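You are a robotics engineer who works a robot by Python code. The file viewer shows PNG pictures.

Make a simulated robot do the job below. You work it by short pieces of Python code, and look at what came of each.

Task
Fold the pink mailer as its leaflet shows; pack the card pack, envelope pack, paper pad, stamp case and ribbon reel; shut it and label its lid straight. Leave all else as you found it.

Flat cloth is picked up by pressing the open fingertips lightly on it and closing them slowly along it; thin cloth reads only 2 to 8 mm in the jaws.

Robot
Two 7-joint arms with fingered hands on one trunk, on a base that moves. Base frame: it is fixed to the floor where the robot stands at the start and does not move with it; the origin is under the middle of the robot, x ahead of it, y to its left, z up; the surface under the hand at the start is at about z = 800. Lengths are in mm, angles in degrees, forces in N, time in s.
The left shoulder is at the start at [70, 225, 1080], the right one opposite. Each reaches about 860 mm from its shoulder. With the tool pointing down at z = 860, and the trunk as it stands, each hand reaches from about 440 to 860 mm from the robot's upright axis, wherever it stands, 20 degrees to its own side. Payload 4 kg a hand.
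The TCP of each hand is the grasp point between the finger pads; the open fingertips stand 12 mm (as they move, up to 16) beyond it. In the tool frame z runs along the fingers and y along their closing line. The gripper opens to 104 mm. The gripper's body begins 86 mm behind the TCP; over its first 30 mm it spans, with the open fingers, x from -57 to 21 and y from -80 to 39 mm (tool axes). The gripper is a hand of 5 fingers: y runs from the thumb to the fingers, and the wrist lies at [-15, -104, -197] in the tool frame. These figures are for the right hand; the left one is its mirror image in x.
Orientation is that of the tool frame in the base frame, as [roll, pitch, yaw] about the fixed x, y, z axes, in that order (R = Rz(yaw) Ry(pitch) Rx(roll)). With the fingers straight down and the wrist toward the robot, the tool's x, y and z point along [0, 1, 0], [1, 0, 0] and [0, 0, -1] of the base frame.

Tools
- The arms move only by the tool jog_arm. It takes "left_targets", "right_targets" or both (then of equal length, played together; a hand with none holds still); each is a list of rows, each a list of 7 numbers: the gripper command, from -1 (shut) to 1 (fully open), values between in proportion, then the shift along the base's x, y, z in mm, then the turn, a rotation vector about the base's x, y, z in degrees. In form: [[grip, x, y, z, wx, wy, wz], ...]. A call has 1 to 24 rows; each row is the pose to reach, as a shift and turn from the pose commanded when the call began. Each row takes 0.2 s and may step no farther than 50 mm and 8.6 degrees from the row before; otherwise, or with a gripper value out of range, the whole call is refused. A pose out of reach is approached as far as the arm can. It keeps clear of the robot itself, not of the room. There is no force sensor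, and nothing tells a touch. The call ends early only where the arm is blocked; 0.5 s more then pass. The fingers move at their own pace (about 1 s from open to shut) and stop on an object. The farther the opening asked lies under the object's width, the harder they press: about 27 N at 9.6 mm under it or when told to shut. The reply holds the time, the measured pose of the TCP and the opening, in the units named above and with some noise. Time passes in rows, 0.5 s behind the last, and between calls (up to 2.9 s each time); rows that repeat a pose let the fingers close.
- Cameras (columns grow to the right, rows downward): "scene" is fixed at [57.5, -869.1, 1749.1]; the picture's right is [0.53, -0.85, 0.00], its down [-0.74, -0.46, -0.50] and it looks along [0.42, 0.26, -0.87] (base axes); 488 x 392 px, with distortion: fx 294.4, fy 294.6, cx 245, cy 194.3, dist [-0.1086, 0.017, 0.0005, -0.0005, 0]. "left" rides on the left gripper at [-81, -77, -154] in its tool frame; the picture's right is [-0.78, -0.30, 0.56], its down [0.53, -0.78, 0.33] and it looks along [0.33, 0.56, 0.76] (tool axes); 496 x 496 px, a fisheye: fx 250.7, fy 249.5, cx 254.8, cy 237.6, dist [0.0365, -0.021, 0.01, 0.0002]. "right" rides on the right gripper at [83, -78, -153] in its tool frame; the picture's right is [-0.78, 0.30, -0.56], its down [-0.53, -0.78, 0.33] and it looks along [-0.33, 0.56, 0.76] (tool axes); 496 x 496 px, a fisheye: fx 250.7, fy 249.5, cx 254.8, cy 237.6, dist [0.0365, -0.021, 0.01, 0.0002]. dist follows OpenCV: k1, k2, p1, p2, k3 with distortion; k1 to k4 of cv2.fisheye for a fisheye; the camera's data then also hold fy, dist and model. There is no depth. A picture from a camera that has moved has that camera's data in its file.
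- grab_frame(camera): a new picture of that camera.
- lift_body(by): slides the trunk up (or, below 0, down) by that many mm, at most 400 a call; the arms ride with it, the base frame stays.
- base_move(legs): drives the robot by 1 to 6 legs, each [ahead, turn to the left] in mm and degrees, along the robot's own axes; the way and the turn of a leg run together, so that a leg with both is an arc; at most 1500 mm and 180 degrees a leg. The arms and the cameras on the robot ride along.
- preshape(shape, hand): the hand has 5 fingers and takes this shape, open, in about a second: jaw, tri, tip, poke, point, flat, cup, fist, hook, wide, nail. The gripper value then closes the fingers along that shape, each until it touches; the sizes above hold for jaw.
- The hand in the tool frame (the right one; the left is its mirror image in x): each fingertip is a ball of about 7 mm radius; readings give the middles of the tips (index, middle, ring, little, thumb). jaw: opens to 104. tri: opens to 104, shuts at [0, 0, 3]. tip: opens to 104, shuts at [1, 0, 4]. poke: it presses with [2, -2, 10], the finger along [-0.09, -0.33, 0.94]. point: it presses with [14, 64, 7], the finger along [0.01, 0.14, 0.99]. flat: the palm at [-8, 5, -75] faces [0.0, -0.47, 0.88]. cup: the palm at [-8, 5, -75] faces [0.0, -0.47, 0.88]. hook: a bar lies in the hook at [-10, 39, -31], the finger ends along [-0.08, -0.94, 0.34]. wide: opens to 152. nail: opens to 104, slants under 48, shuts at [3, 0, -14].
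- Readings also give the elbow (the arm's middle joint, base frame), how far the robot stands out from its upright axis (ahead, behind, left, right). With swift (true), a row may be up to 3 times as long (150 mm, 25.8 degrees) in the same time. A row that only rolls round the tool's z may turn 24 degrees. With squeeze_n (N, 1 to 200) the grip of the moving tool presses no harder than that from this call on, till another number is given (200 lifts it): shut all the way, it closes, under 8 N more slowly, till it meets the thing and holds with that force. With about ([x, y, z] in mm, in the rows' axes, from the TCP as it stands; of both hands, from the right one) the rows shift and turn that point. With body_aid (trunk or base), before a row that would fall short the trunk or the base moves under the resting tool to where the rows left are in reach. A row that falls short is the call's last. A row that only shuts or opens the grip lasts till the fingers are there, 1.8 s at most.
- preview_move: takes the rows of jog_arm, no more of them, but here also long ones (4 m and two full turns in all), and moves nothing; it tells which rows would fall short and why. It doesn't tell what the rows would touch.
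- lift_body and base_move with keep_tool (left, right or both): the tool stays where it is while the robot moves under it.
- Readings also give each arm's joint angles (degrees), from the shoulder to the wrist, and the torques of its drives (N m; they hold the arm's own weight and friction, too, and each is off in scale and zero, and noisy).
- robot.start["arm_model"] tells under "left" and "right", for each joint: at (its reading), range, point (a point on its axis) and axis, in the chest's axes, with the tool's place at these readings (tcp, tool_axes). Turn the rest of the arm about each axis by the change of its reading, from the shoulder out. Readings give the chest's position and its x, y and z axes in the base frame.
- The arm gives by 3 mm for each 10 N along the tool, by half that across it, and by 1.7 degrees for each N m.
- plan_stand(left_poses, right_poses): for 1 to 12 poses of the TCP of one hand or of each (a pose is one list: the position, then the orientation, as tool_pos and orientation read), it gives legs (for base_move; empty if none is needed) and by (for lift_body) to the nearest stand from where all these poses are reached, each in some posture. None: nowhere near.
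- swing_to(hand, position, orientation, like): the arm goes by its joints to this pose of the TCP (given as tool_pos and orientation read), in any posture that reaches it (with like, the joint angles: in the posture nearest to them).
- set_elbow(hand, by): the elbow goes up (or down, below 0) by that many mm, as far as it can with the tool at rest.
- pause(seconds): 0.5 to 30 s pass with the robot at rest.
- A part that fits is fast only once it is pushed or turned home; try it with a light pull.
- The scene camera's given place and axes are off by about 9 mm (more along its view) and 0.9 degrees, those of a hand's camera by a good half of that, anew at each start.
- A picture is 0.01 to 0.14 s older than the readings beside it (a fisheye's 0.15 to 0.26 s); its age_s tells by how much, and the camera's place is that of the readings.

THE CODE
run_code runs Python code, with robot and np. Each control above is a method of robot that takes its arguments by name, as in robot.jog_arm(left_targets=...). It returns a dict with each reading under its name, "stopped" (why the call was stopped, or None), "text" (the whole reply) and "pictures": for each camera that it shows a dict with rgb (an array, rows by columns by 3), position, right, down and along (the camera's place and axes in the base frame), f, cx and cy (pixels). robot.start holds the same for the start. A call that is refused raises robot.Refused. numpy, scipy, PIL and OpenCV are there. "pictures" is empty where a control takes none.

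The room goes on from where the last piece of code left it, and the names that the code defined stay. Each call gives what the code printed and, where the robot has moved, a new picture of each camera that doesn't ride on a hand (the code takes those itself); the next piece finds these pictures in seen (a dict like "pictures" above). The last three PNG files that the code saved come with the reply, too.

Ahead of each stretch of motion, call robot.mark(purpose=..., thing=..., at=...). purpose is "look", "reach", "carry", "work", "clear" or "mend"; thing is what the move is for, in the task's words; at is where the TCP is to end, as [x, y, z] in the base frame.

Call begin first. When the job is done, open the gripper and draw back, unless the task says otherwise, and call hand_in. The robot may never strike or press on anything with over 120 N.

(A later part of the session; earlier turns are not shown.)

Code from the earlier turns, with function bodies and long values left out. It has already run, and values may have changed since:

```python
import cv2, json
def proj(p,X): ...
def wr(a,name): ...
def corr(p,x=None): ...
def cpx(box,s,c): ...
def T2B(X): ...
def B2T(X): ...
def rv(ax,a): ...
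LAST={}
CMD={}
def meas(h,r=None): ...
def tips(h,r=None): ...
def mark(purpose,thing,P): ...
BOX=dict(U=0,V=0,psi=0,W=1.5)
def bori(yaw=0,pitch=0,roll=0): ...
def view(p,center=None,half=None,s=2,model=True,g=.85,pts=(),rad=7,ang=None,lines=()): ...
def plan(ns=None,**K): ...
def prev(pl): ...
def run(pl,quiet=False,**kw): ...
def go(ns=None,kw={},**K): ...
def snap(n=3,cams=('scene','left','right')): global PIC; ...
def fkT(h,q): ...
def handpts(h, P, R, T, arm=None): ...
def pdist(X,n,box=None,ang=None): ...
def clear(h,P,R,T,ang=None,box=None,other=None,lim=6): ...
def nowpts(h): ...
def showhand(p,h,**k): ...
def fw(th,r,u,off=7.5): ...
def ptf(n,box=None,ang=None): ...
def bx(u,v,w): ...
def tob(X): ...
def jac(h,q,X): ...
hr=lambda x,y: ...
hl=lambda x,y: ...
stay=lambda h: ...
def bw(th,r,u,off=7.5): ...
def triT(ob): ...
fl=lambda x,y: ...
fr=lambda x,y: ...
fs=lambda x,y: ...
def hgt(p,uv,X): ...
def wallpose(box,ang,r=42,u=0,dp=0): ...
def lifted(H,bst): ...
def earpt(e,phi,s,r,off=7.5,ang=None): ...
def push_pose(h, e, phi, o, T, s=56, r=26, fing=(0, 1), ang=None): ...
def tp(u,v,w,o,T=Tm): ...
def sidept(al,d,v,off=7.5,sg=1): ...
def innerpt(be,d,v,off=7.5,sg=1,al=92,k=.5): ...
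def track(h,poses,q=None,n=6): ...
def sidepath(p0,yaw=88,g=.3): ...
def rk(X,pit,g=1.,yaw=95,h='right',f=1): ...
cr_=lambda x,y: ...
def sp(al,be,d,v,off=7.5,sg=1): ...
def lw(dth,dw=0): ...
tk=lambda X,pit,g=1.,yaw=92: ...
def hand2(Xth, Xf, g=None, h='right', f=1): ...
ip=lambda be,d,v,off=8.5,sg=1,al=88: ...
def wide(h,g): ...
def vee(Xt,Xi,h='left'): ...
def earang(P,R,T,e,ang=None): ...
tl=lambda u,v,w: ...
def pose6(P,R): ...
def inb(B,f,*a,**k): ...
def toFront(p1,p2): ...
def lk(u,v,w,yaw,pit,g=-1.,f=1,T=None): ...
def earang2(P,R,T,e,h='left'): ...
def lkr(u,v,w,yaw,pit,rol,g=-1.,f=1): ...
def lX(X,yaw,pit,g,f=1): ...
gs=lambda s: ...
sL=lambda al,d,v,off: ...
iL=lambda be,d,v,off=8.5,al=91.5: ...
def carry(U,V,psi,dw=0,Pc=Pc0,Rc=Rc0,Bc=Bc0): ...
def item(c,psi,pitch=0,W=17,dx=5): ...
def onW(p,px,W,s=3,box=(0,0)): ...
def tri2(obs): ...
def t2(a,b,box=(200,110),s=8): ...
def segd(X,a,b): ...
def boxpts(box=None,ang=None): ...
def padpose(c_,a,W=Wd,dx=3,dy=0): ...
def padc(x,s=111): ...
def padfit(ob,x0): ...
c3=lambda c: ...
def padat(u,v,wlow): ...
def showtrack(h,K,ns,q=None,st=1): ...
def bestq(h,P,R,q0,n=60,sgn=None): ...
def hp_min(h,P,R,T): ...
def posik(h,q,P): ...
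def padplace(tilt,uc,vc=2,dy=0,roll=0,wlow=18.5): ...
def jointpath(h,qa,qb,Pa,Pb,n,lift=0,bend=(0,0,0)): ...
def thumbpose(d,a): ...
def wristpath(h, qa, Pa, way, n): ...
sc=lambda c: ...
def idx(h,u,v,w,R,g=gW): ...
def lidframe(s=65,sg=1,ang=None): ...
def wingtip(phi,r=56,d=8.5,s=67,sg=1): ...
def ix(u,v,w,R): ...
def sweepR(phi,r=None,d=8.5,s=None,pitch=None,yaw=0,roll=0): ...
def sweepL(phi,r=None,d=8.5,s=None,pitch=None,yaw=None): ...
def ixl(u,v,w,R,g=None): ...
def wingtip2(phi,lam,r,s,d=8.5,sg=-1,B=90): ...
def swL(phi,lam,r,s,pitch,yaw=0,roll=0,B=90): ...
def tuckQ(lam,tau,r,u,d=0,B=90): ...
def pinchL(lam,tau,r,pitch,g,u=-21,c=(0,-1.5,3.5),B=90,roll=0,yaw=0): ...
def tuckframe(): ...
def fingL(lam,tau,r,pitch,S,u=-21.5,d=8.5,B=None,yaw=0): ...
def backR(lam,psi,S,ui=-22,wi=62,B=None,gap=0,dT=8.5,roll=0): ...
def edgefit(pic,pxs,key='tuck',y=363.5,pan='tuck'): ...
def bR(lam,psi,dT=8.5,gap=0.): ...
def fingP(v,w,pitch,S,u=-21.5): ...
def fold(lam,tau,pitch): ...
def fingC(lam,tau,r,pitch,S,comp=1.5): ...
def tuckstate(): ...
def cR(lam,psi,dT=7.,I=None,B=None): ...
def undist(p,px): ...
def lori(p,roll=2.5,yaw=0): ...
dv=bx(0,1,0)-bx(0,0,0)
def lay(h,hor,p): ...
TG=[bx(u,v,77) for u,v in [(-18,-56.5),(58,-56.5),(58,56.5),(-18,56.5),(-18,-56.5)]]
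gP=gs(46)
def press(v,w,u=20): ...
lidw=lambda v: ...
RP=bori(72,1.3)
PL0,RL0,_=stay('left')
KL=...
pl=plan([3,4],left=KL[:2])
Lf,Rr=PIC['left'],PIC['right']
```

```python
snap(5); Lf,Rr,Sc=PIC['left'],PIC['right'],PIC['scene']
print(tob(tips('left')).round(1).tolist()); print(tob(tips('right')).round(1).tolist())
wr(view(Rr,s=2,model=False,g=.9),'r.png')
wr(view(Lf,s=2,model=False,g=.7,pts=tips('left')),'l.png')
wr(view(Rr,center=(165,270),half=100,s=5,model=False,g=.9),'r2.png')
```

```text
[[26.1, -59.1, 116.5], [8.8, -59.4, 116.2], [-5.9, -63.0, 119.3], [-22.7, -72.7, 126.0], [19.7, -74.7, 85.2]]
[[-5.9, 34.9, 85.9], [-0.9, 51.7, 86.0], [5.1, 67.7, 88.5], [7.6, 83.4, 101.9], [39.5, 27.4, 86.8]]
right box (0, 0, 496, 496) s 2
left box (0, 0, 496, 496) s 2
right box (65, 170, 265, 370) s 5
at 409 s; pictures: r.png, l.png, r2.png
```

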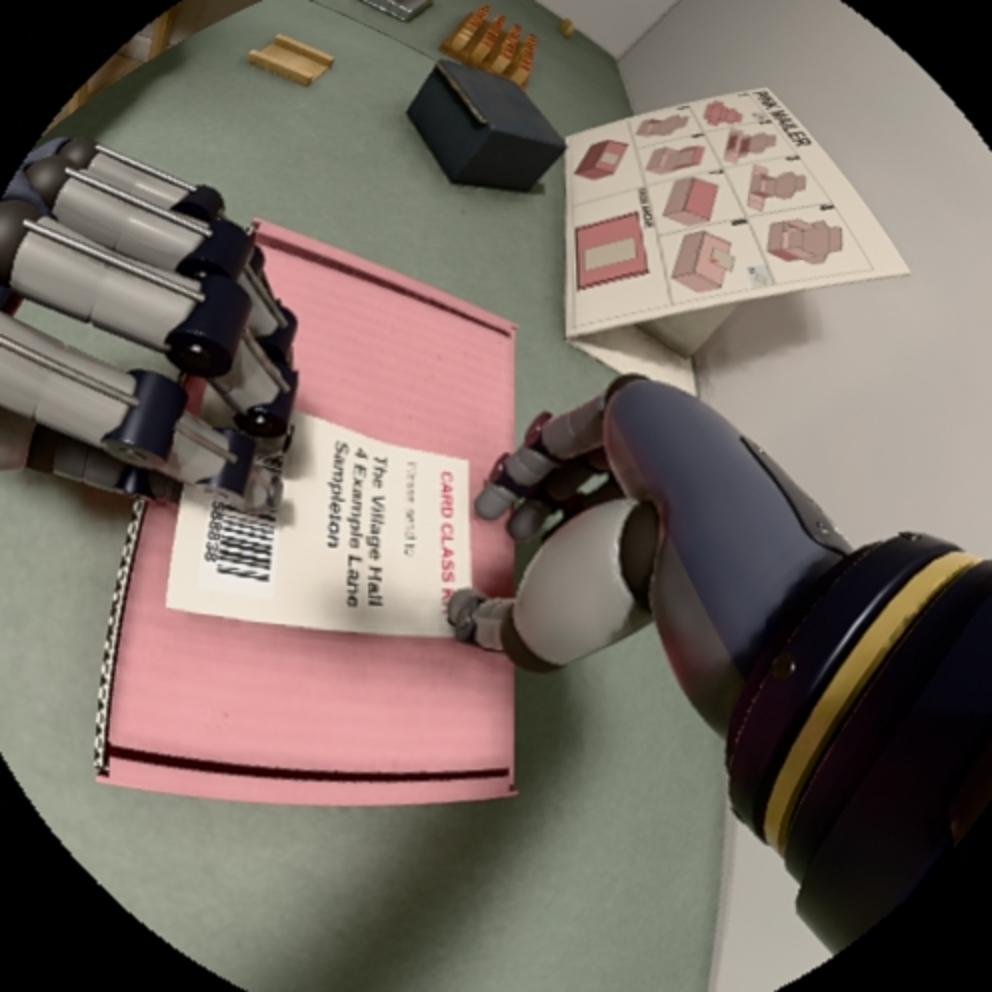

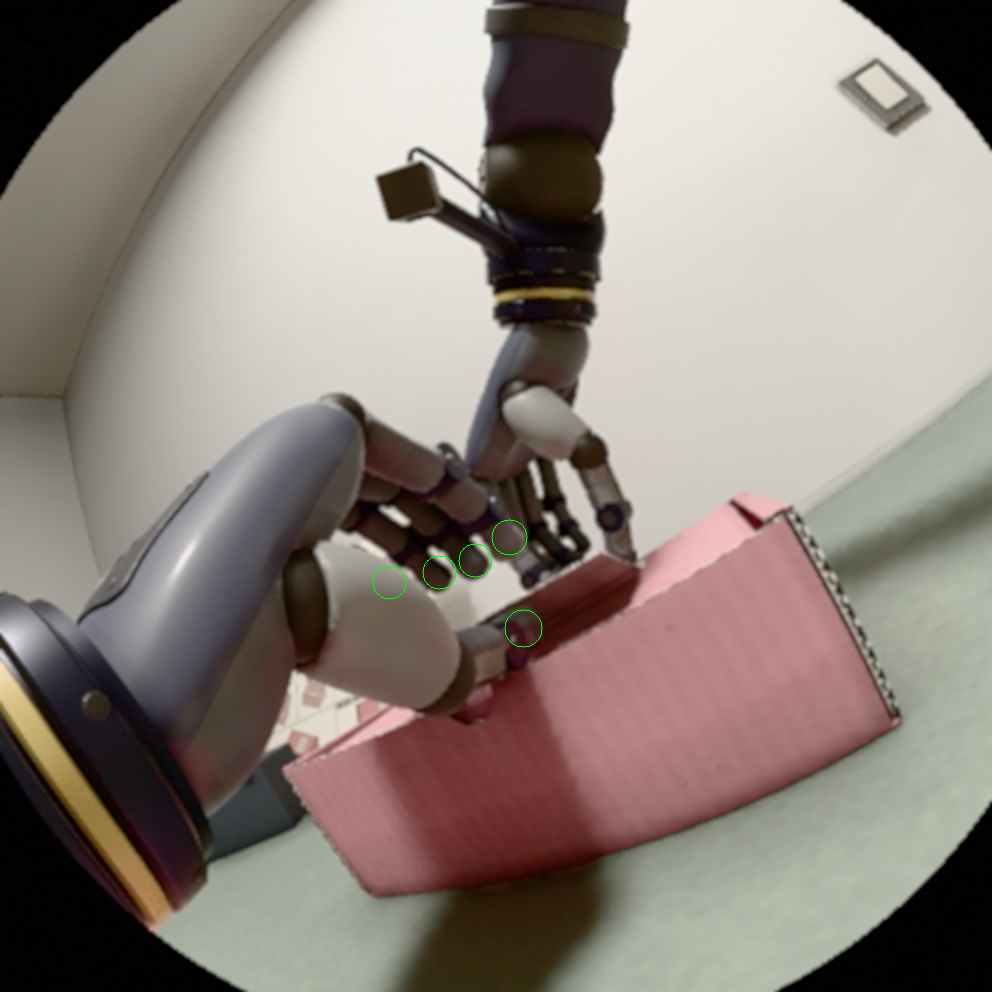

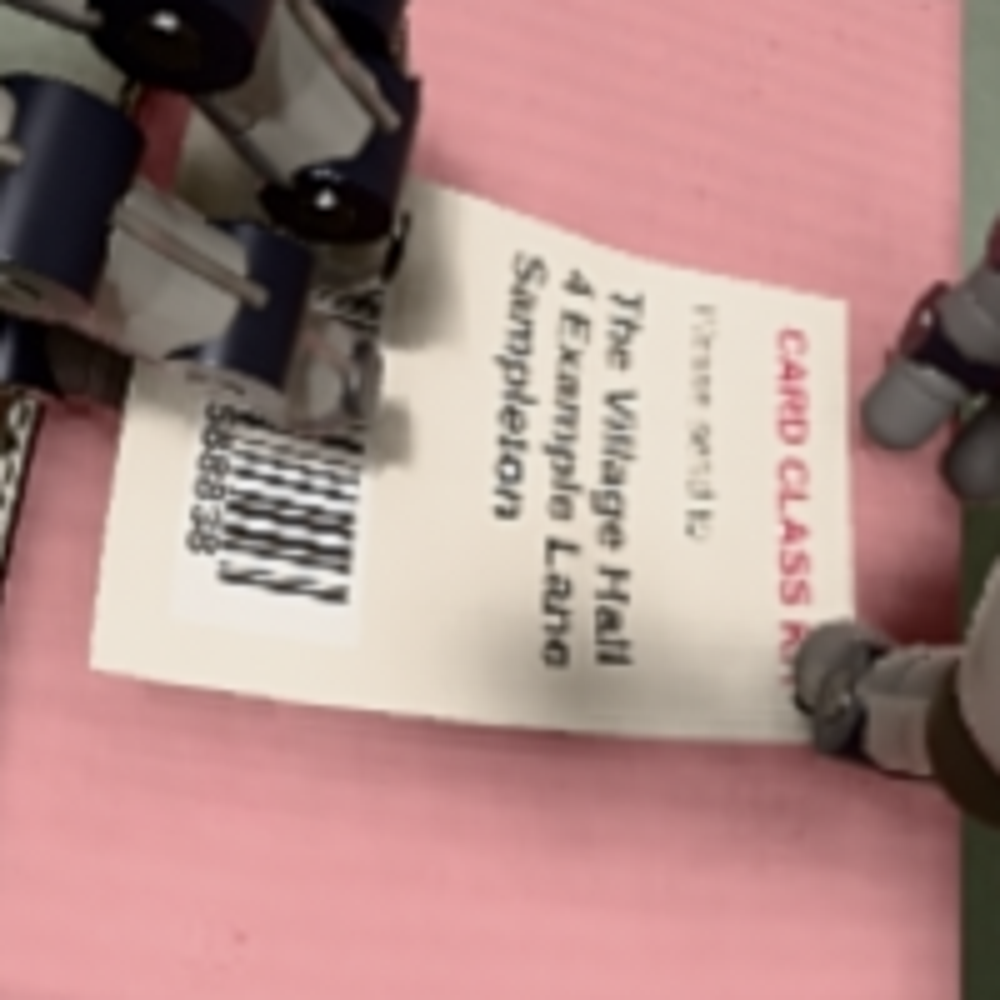

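```python
z=(0,0)
cor=onW(Rr,[(253,218),(518,324),(518,795),(97,781)],77.5,2,z)
print('corners in old box frame',tob(cor).round(1).tolist())
BOX_old=dict(BOX)
c=cor.mean(0); eu=(cor[2]+cor[3]-cor[0]-cor[1]); ev=(cor[1]+cor[2]-cor[0]-cor[3])
ps1,ps2=np.degrees(np.arctan2(eu[1],eu[0])),np.degrees(np.arctan2(-ev[0],ev[1])); print(c.round(1),ps1,ps2)
BOX.update(U=c[0],V=c[1],psi=(2*ps1+ps2)/3); du=bx(1,0,0)-bx(0,0,0); dv=bx(0,1,0)-bx(0,0,0)
b4=(65,170)
print('far L, far edge pt, right edge pts',tob(onW(Rr,[(846,299),(856,610),(790,743),(690,739),(700,276)],77.3,5,b4)).round(1).tolist())
X,e=triT([(Rr,cpx(b4,5,(89,669))),(Lf,cpx(z,2,(603,553)))]); print('nearR',tob(X).round(1),e)
print(tob(tips('left')).round(1).tolist()); print(tob(tips('right')).round(1).tolist())
```

```text
corners in old box frame [[-116.0, -98.8, 77.5], [-122.0, 51.7, 77.5], [112.2, 60.4, 77.5], [116.9, -90.8, 77.5]]
[450.8 296.2  77.5] 5.32848880745798 5.334518434501028
far L, far edge pt, right edge pts [[-24.1, 48.7, 77.3], [30.9, 52.9, 77.3], [53.5, 42.0, 77.3], [54.5, 25.5, 77.3], [-20.5, 20.9, 77.3]]
nearR [ 59.1 -58.   93.5] [0.6 0.6]
[[26.9, -40.7, 116.5], [9.6, -40.4, 116.2], [-5.2, -43.4, 119.3], [-22.3, -52.5, 126.0], [19.9, -56.1, 85.2]]
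[[-1.8, 54.4, 85.9], [3.8, 71.0, 86.0], [10.4, 86.8, 88.5], [13.4, 102.4, 101.9], [43.3, 45.3, 86.8]]
at 409 s; pictures: none, as the robot has not moved
```

```python
def rect(p,w=77.3,ur=(-125,125),vr=(-85,85),s=4,g=.9,outline=True):
    q=corr(p); uu,vv=np.meshgrid(np.arange(ur[0]*s,ur[1]*s)/s+.5/s,np.arange(vr[1]*s,vr[0]*s,-1)/s-.5/s)
    X=np.stack([uu,vv,np.zeros_like(uu)],-1).reshape(-1,3)@rv([0,0,1],BOX['psi']).T+[BOX['U'],BOX['V'],0]
    X[:,2]=w(vv.ravel()) if callable(w) else w
    uv=proj(q,T2B(X)).reshape(uu.shape+(2,)).astype(np.float32)
    a=cv2.remap(q['rgb'].astype(np.float32),uv[...,0],uv[...,1],cv2.INTER_CUBIC); raw=a.copy()
    a=np.ascontiguousarray((255*np.clip(a/255,0,1)**g).astype(np.uint8))
    f=lambda u,v:(int((u-ur[0])*s),int((vr[1]-v)*s))
    if outline:
        cv2.rectangle(a,f(-17.5,57.3),f(58.5,-56.3),(0,120,255),1); cv2.rectangle(a,f(-117.5,75.5),f(117.5,-75.5),(0,120,255),1)
    return a,raw
a,raw=rect(Rr); wr(a,'r.png')
print('cam',tob(B2T(corr(Rr)['position'])).round(0))
def edgepts(raw,axis,fixed,lo,hi,ur=(-125,125),vr=(-85,85),s=4):
    G_=cv2.GaussianBlur(raw[...,1]/np.maximum(raw[...,0],1),(0,0),1.5); out=[]
    for f_ in fixed:
        t=np.arange(lo,hi,1/s)
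        u,v=(np.full_like(t,f_),t) if axis=='v' else (t,np.full_like(t,f_))
        y=G_[((vr[1]-v)*s).astype(int),((u-ur[0])*s).astype(int)]; d=np.abs(np.gradient(y)); d2=np.where(d>d.max()*.5,d,0)
        out.append((f_,(t*d2).sum()/d2.sum()))
    out=np.array(out); k=np.polyfit(out[:,0],out[:,1],1); return out,k
for nm,ar in {'far':('v',np.arange(-18,28,3),42,60),'back':('v',np.r_[np.arange(-95,-40,5),np.arange(70,100,5)],68,82),'left':('u',np.arange(18,46,3),-30,-12),'right':('u',np.arange(16,40,3),46,62)}.items():
    o,k=edgepts(raw,*ar); print(nm,'slope deg',round(np.degrees(np.arctan(k[0])),2),'at mid',o.mean(0).round(1),'res',np.std(o[:,1]-np.polyval(k,o[:,0])).round(2))
```

```text
cam [ 75. -46. 250.]
far slope deg -3.17 at mid [ 4.5 49.7] res 1.44
back slope deg 0.26 at mid [-16.2  74.9] res 1.43
left slope deg -1.65 at mid [ 31.5 -21.8] res 1.41
right slope deg -3.7 at mid [26.5 54.5] res 0.03
at 409 s; pictures: r.png
```

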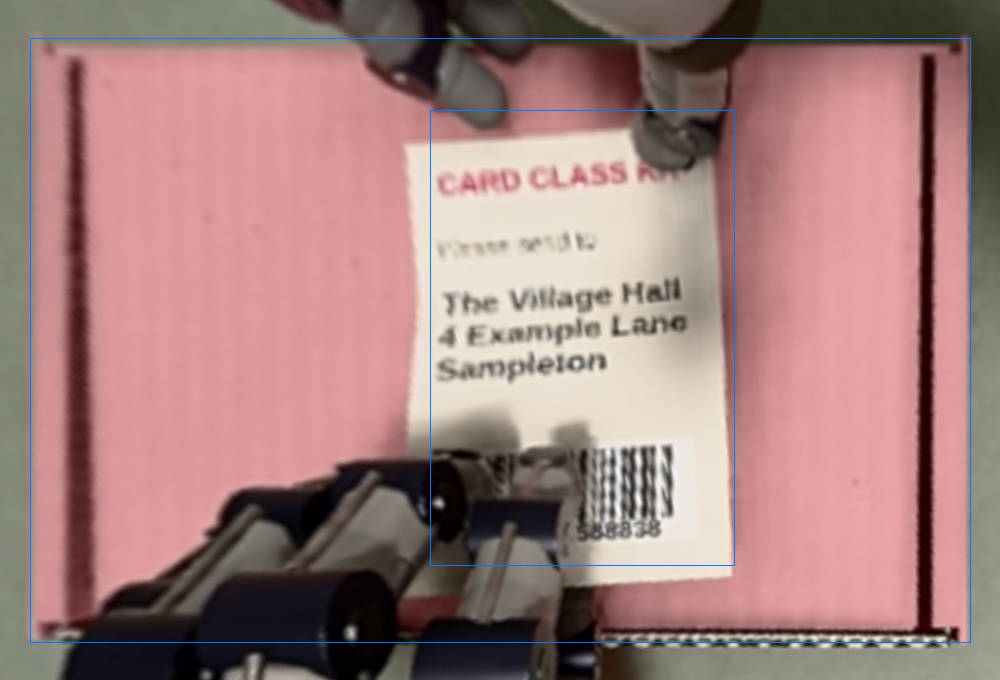

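```python
Rq=lori(67,2.5,3.9); off=np.array([0.7,-1.2,-1.3])
K=[(bx(21.5,-43.5,103)-off,Rq,gs(32)),(bx(21.5,-44,100)-off,Rq,gs(20)),(bx(21.5,-44,99.5)-off,Rq,-1),(bx(21.5,-44,99.5)-off,Rq,-1)]
oth=nowpts('right')
for k in K: print(tob(k[0]+wide('left',k[2])@k[1].T)[[0,4]].round(1).tolist(),clear('left',k[0],k[1],wide('left',k[2]),lim=9,other=oth))
pl=plan([3],left=K[:1]); t=prev(pl)['text']
if 'every row' in t:
    mark('mend','label',K[0][0]); run(pl)
    snap(3,('left','right')); Lf,Rr=PIC['left'],PIC['right']
    print(tob(tips('left')).round(1).tolist())
    wr(rect(Rr)[0],'r.png'); wr(view(Lf,center=(290,280),half=95,s=5,model=False,g=.7),'l.png')
```

```text
[[26.8, -32.2, 116.9], [20.5, -46.1, 88.1]] {'F:th': 4.3, 'lid:th': 5.4, 'tuck:th': 5.4, 'hands': (57, 'f0')}
[[26.7, -35.0, 108.3], [20.5, -44.1, 90.5]] {'F:th': 7.3, 'lid:th': 7.8, 'tuck:th': 8.5, 'hands': (62, 'f0')}
[[26.7, -35.9, 105.4], [20.6, -43.1, 92.3]] {'hands': (64, 'f0')}
[[26.7, -35.9, 105.4], [20.6, -43.1, 92.3]] {'hands': (64, 'f0')}
3 rows: every row is in reach
left fingertips at the last pose, as now bent (base frame): [[565.0, -651.0, 916.0], [567.0, -634.0, 916.0], [565.0, -618.0, 920.0], [557.0, -601.0, 927.0], [552.0, -642.0, 886.0]]
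left P [476.5 254.1 103.1] err [ 0.9 -2.  -1.2] [ 0.2 -0.2 -0. ] gap 17.0 q [ 22.  -4. -87.  75. -82. -92.  96.] tq [6.39, -9.11, 1.62, 7.55, -1.29, 0.06, -0.33] elb [199. -16. 148.]
right P [467.2 351.6  89.9] err [-2.6  1.2  6.5] [ 0.2 -0.1 -0.3] gap 31.1 q [  81.   38. -106.   85.  110.  -35.  -42.] tq [12.76, 1.95, 3.09, -1.24, -0.7, 0.09, -0.31] elb [784. 140. 402.]
[[26.9, -34.0, 115.8], [9.7, -35.5, 115.7], [-4.7, -40.1, 119.0], [-20.7, -51.0, 125.8], [21.6, -47.4, 87.5]]
left box (195, 185, 385, 375) s 5
at 411 s; pictures: scene, r.png, l.png
```

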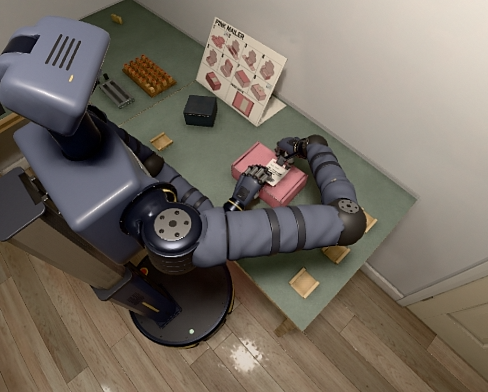

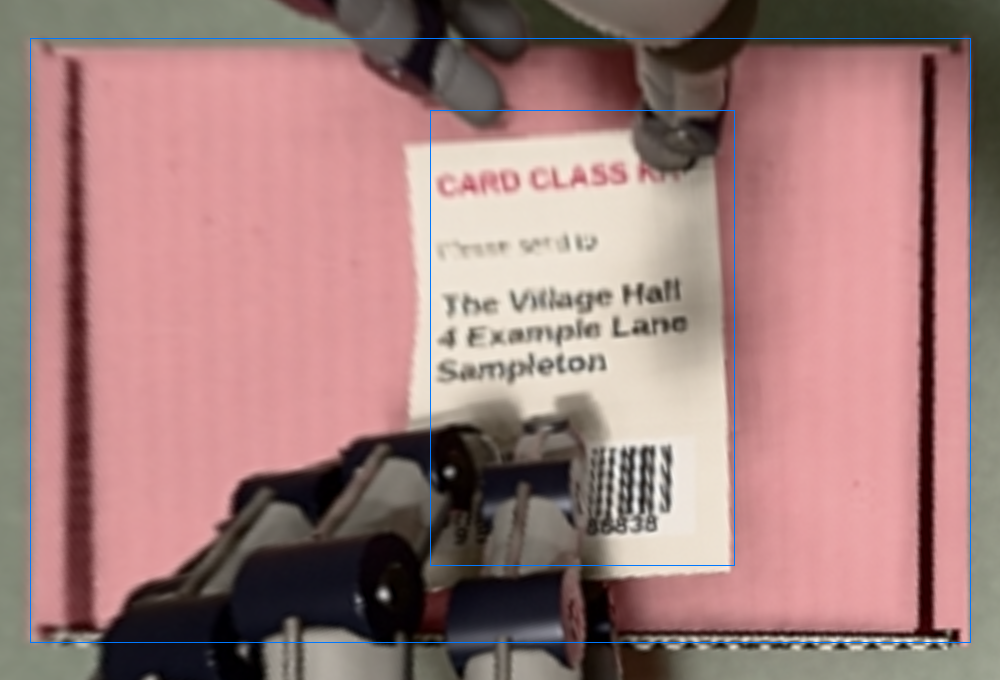

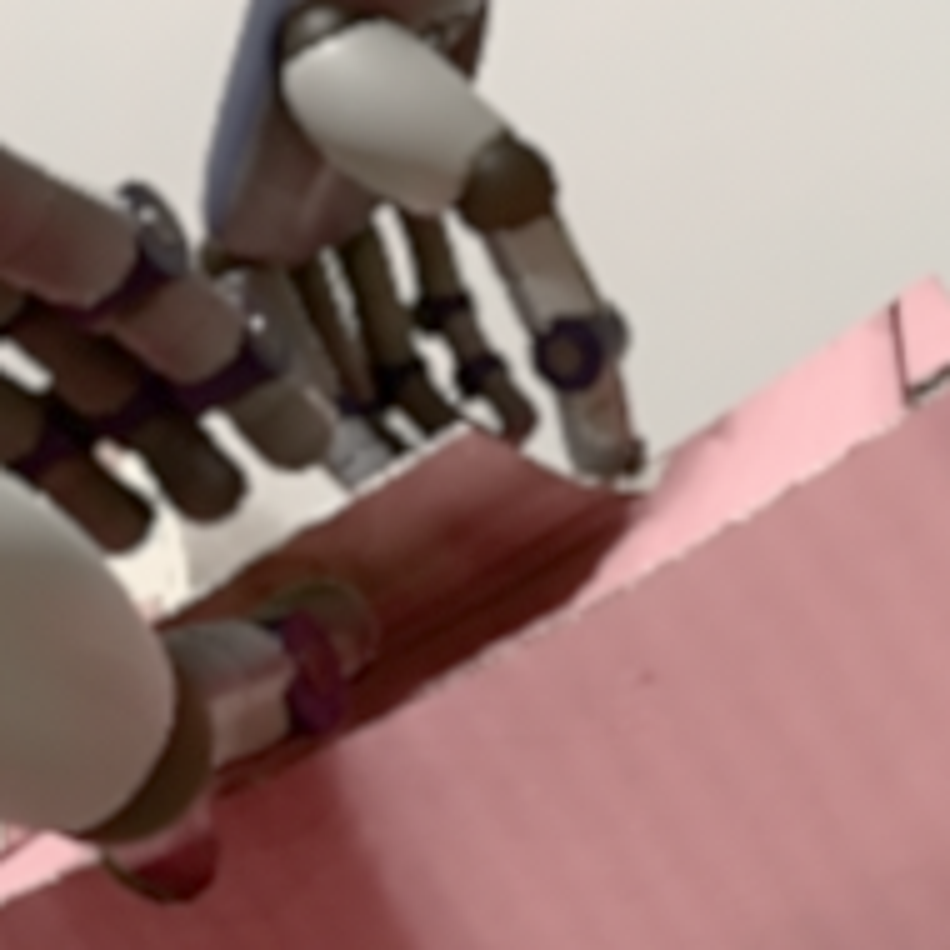

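```python
mark('mend','label',K[-1][0])
go([2,2,2],kw=dict(squeeze_n=8,quiet=True),left=K[1:])
PRu=CMD['right'][0]+[0,0,34]-6*dv
mark('mend','label',PRu); go([3],right=[(PRu,RP,gP)])
snap(3,('left','right')); Lf,Rr=PIC['left'],PIC['right']
print(tob(meas('left')[0]).round(1),np.array(LAST['left_fingertips']).round(1).tolist())
wr(rect(Rr)[0],'r.png'); wr(view(Lf,center=(290,280),half=95,s=5,model=False,g=.7),'l.png')
```

```text
left P [477.1 256.5  99. ] err [ 1.4  0.9 -1.8] [ 0.1 -0.1 -0. ] gap 0.1 q [ 22.  -4. -87.  75. -82. -92.  96.] tq [6.13, -8.77, 1.41, 7.73, -1.28, 0.14, -0.32] elb [196. -18. 150.]
right P [469.9 344.  119.4] err [-0.4 -0.3  2. ] [ 0.2 -0.1 -0.2] gap 31.7 q [  84.   40. -105.   90.  109.  -37.  -38.] tq [15.62, 0.67, 7.39, 0.05, 0.4, 0.41, -0.05] elb [798. 135. 421.]
[ 22.4 -42.   99. ] [[-5.2, 4.0, 4.5], [11.1, 3.7, 4.7], [28.0, -0.3, -0.4], [42.4, 1.4, -12.4], [0.2, -6.8, 2.6]]
left box (195, 185, 385, 375) s 5
at 414 s; pictures: scene, r.png, l.png
```

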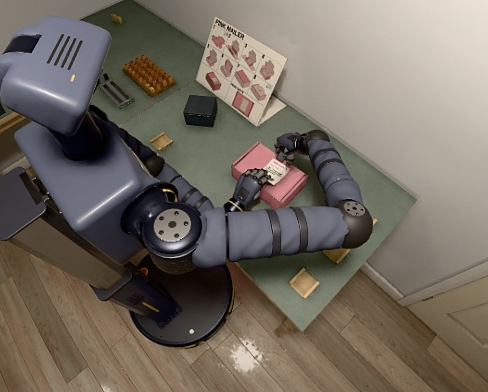

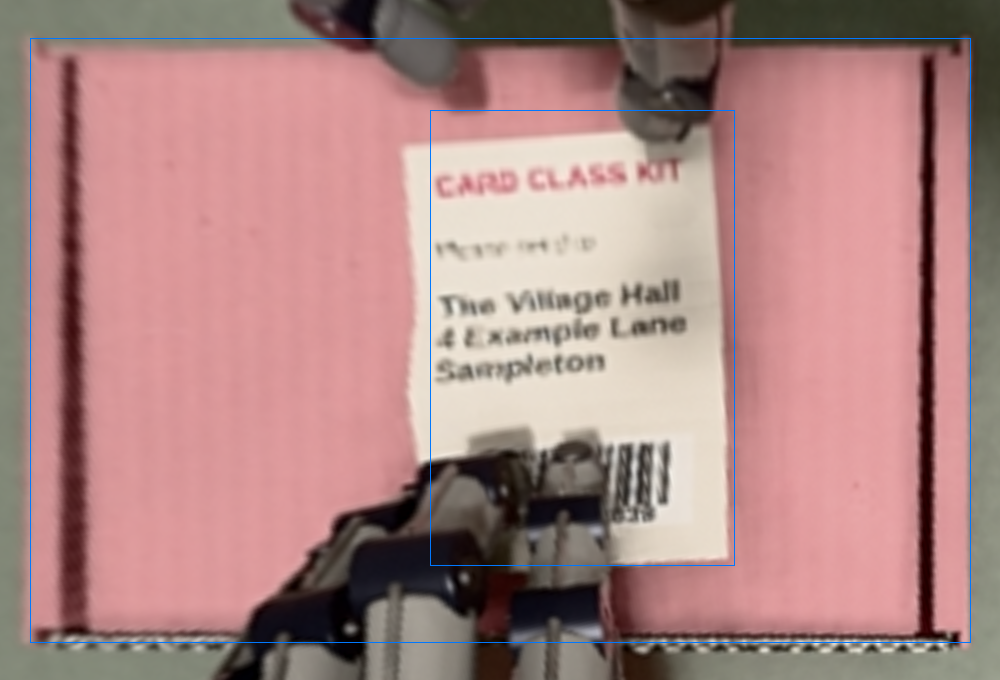

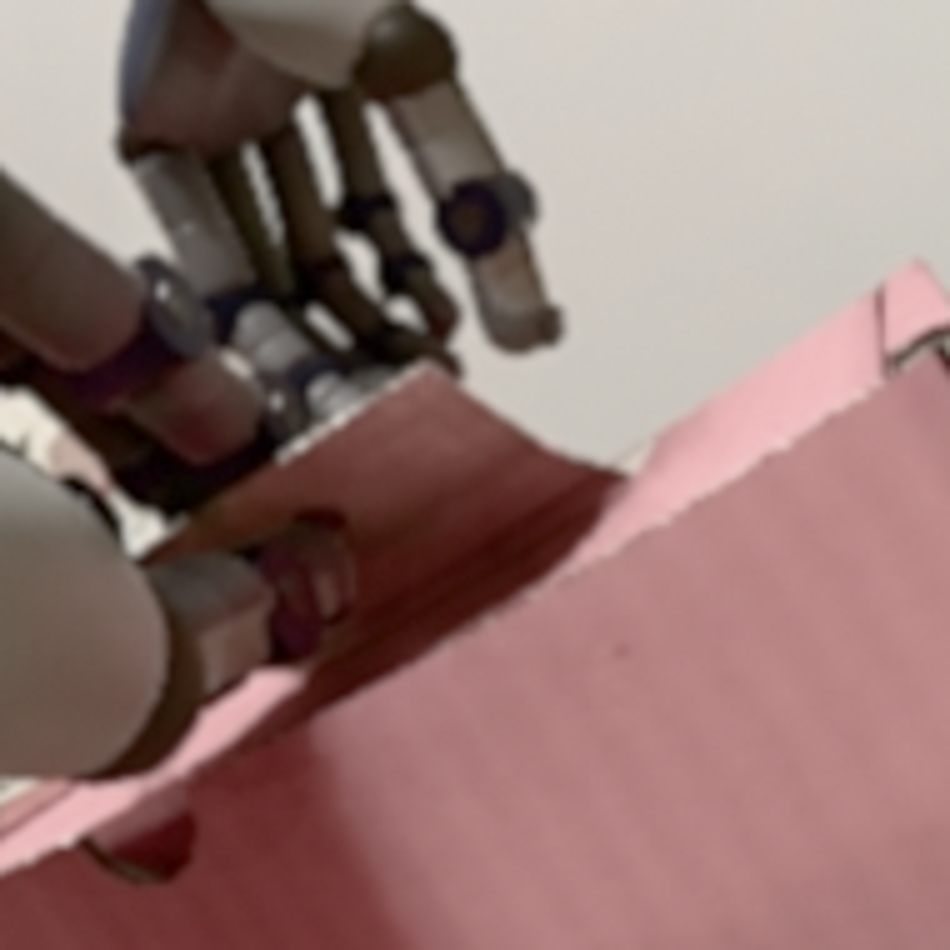

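```python
al=rv([0,0,1],3.7)@dv
Pt=CMD['left'][0]+8.4*al+[0,0,14.5]
mark('mend','label',Pt); go([4],left=[(Pt,Rq,-1)])
snap(3,('left','right')); Lf,Rr=PIC['left'],PIC['right']
print(tob(meas('left')[0]).round(1),np.array(LAST['left_fingertips']).round(1).tolist())
wr(rect(Rr)[0],'r.png'); wr(view(Lf,center=(290,280),half=95,s=5,model=False,g=.7),'l.png')
```

```text
left P [476.5 263.1 113.9] err [ 2.2 -0.7 -1.4] [ 0.1 -0.1 -0. ] gap 0.1 q [ 23.  -4. -86.  77. -81. -92.  94.] tq [6.03, -8.67, 1.1, 8.12, -1.61, 0.07, -0.33] elb [195. -13. 148.]
right P [469.9 344.4 119. ] err [-0.4  0.1  1.6] [ 0.1 -0.  -0.2] gap 32.2 q [  84.   40. -105.   89.  109.  -37.  -38.] tq [15.92, 0.58, 7.02, 0.51, 0.29, 0.54, -0.01] elb [798. 135. 421.]
[ 22.5 -35.3 113.9] [[-5.2, 4.0, 4.5], [11.1, 3.7, 4.7], [28.0, -0.3, -0.4], [42.4, 1.4, -12.4], [0.2, -6.8, 2.6]]
left box (195, 185, 385, 375) s 5
at 415 s; pictures: scene, r.png, l.png
```

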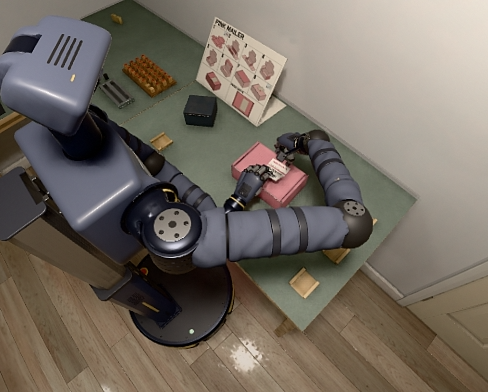

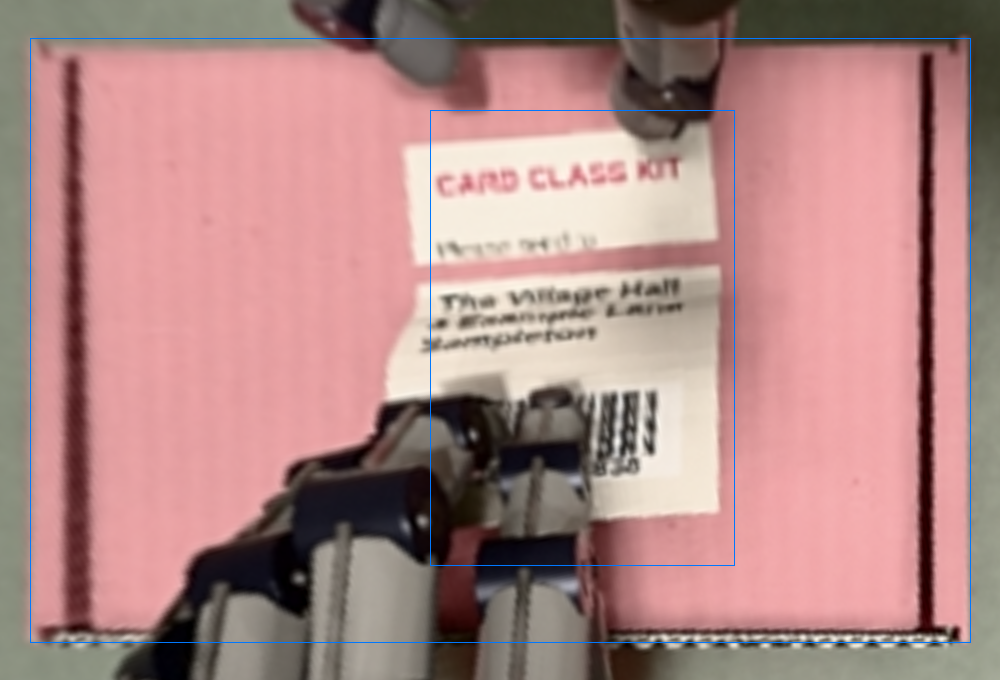

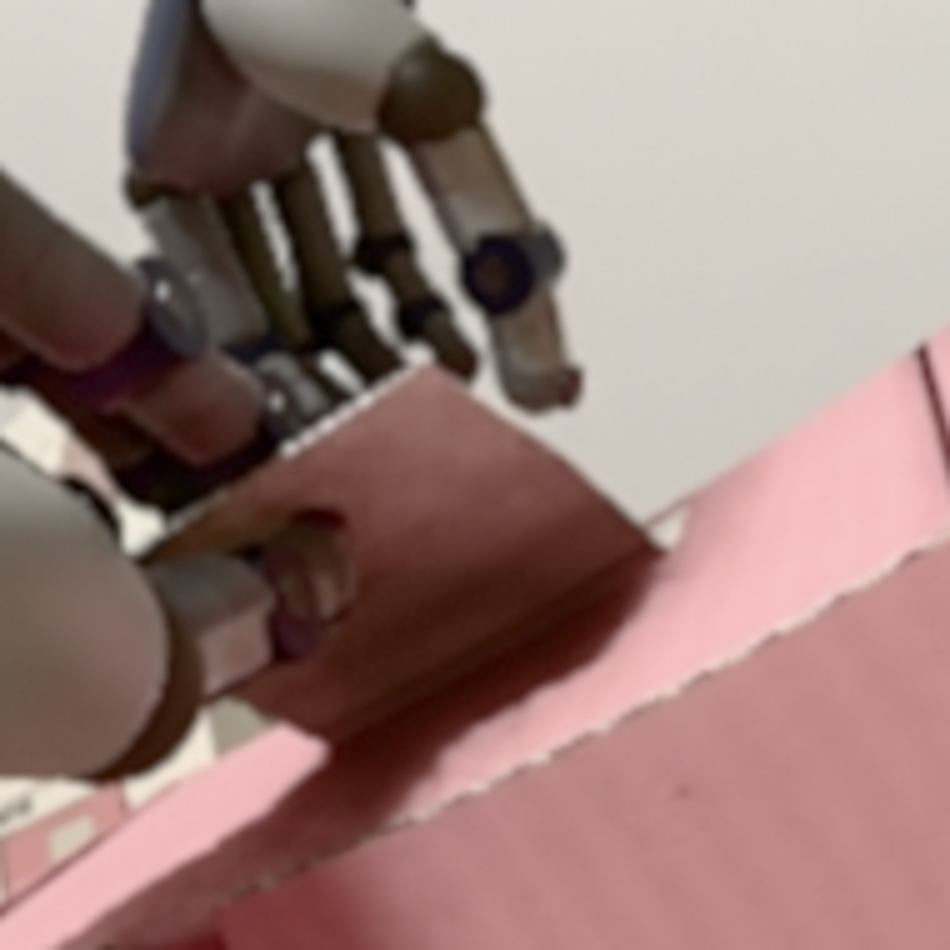

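```python
gS=gs(112); TS=wide('right',gS); RS=bori(90,0.8)
def strad(v,w,u=15.5):
    X=TS[[0,1,4]]@RS.T; c=(X[:2].mean(0)+X[2])/2
    return bx(u,v,w)-c-np.array([-0.5,1.0,1.2]),RS,gS
KR=[strad(38,104),strad(37,87),strad(37,82.3)]
oth=nowpts('left')
for k in KR: print(tob(k[0]).round(1),tob(k[0]+TS@RS.T)[[0,1,2,4]].round(0).tolist(),clear('right',k[0],k[1],TS,other=oth,lim=4))
J2=bx(16.3,13.6,76.6); Pm,Rm=meas('left'); pin=Pm+Rm@np.array([0,-1.5,0]); d=pin-J2
print('chord',np.linalg.norm(d).round(1),'angle',np.degrees(np.arctan2(d[2],-d@al)).round(1))
errL=Pm-CMD['left'][0]; lat=d-(d@al)*al-np.array([0,0,d[2]])
def peelpose(L,a,p):
    R=lori(p,2.5,3.9); return J2+lat-L*np.cos(np.radians(a))*al+[0,0,L*np.sin(np.radians(a))]-R@np.array([0,-1.5,0])-errL,R,-1
L0=np.linalg.norm(d-lat)
KLp=[peelpose(L0-.3,43,63),peelpose(L0-.6,51,58)]
o2=handpts('right',KR[-1][0],RS,TS)
for k in KLp+[peelpose(L0+20,58,62)]: print(tob(k[0]).round(1),clear('left',k[0],k[1],wide('left',-1),other=o2,lim=6))
pl=plan([4,2,2],right=KR); t=prev(pl)['text']
```

```text
[ 15.9  35.7 105.6] [[-40.0, 30.0, 103.0], [-40.0, 47.0, 102.0], [-41.0, 64.0, 106.0], [72.0, 36.0, 103.0]] {'hands': (60, 'f0')}
[15.9 34.7 88.6] [[-40.0, 29.0, 86.0], [-40.0, 46.0, 85.0], [-41.0, 63.0, 89.0], [72.0, 35.0, 86.0]] {'lid:th': 2.3, 'lid:f0': 3.0, 'lid:f1': 1.9, 'hands': (53, 'palm')}
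[15.9 34.7 83.9] [[-40.0, 29.0, 82.0], [-40.0, 46.0, 81.0], [-41.0, 63.0, 85.0], [72.0, 35.0, 81.0]] {'lid:f2': 1.0, 'lid:f0': -1.7, 'lid:th': -2.4, 'lid:f1': -2.8, 'hands': (52, 'palm')}
chord 61.5 angle 35.8
[ 20.  -29.2 121. ] {'hands': (39, 'f2')}
[ 19.6 -22.6 126.5] {'hands': (29, 'f2')}
[ 19.9 -27.6 148.3] {'hands': (29, 'f1')}
8 rows: every row is in reach
right fingertips at the last pose, as now bent (base frame): [[633.0, -627.0, 881.0], [650.0, -630.0, 881.0], [666.0, -633.0, 884.0], [681.0, -632.0, 897.0], [631.0, -674.0, 881.0]]
at 415 s; pictures: scene
```

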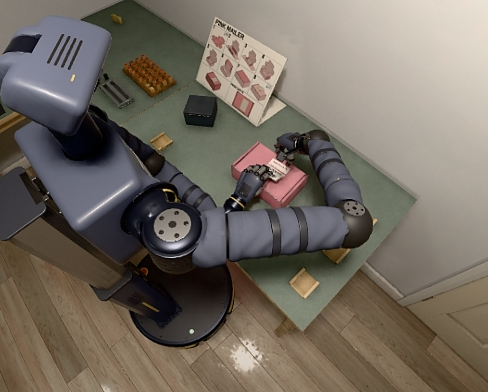

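```python
pl=plan([4,2,2],left=[KLp[0],KLp[1],KLp[1]],right=KR); t=prev(pl)['text']
if 'every row' in t:
    mark('mend','label',KR[-1][0]); run(pl)
    snap(3,('left','right')); Lf,Rr=PIC['left'],PIC['right']
    print(tob(meas('left')[0]).round(1),tob(tips('right'))[[0,1,4]].round(1).tolist())
    wr(rect(Rr)[0],'r.png'); wr(view(Lf,center=(290,280),half=95,s=5,model=False,g=.7),'l.png')
```

```text
8 rows: every row is in reach
left fingertips at the last pose, as now bent (base frame): [[581.0, -651.0, 927.0], [583.0, -635.0, 928.0], [579.0, -618.0, 927.0], [571.0, -602.0, 936.0], [575.0, -645.0, 918.0]]
right fingertips at the last pose, as now bent (base frame): [[633.0, -627.0, 881.0], [650.0, -630.0, 881.0], [666.0, -633.0, 884.0], [681.0, -632.0, 897.0], [631.0, -674.0, 881.0]]
left P [474.  275.  126.2] err [ 1.6 -0.5 -0.3] [ 0.2 -0.1 -0.1] gap 0.1 q [ 26.  -3. -84.  85. -70. -92.  87.] tq [6.92, -7.66, 2.08, 7.79, -1.34, 0.19, -0.36] elb [185.   5. 155.]
right P [463.4 332.9  86.5] err [-0.1  0.7  2.6] [ 0.3  0.6 -0. ] gap 93.7 q [ 76.  35. -99.  79. 119. -50. -67.] tq [14.4, 0.5, 4.83, 0.54, 0.11, 0.0, 0.02] elb [770. 144. 382.]
[ 21.1 -23.3 126.2] [[-40.2, 29.2, 84.2], [-41.0, 46.4, 85.2], [73.2, 35.6, 83.5]]
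left box (195, 185, 385, 375) s 5
at 418 s; pictures: scene, r.png, l.png
```

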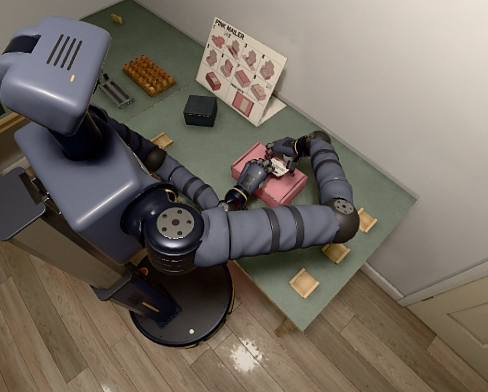

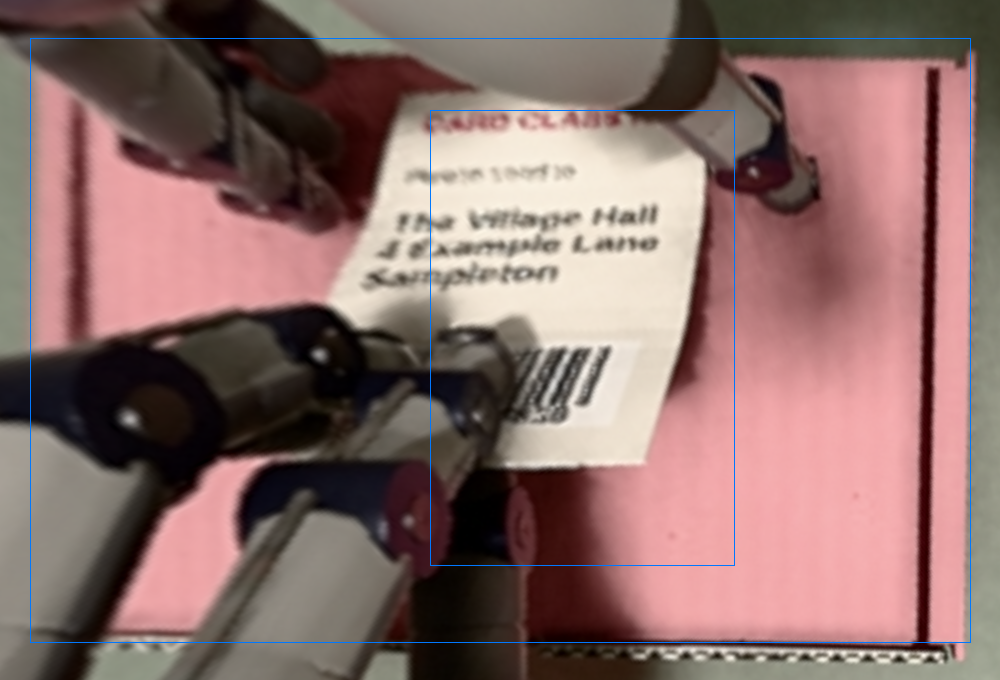

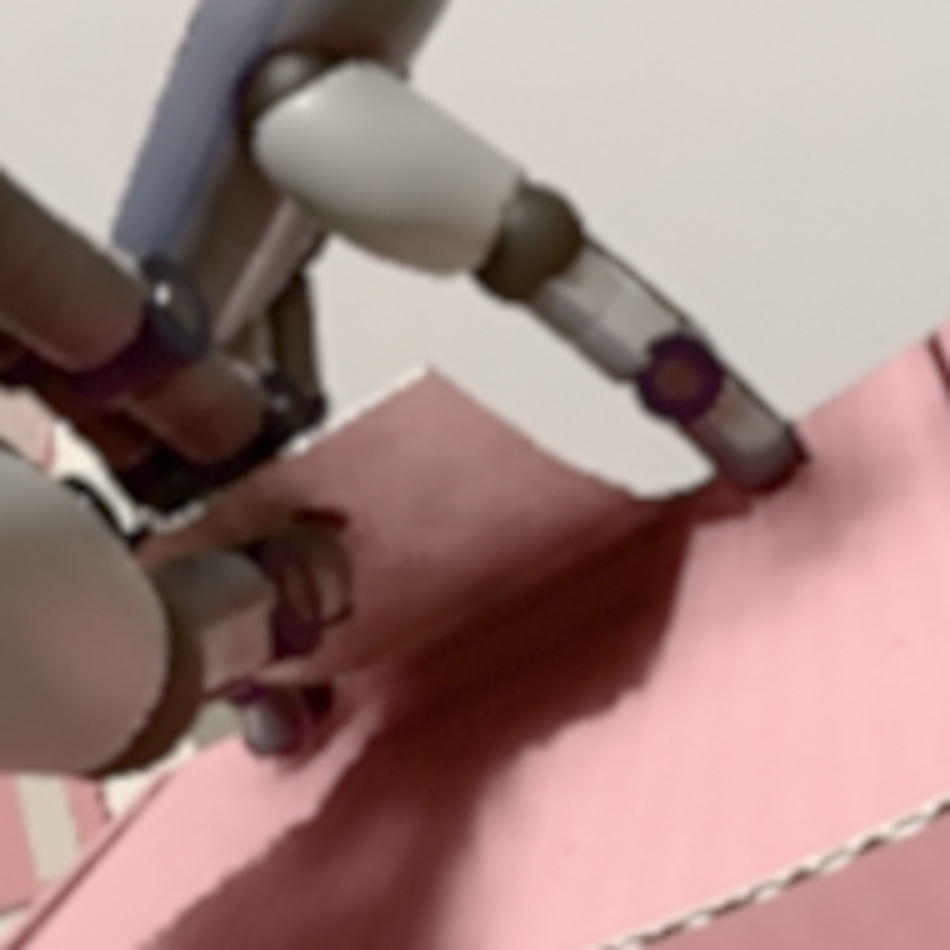

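```python
snap(4); Lf,Rr,Sc=PIC['left'],PIC['right'],PIC['scene']
wr(view(Rr,s=2,model=False,g=.8),'r.png'); wr(view(Lf,s=2,model=False,g=.7),'l.png')
wr(view(Rr,center=(215,280),half=80,s=6,model=False,g=.8),'r2.png')
```

```text
right box (0, 0, 496, 496) s 2
left box (0, 0, 496, 496) s 2
right box (135, 200, 295, 360) s 6
at 418 s; pictures: r.png, l.png, r2.png
```

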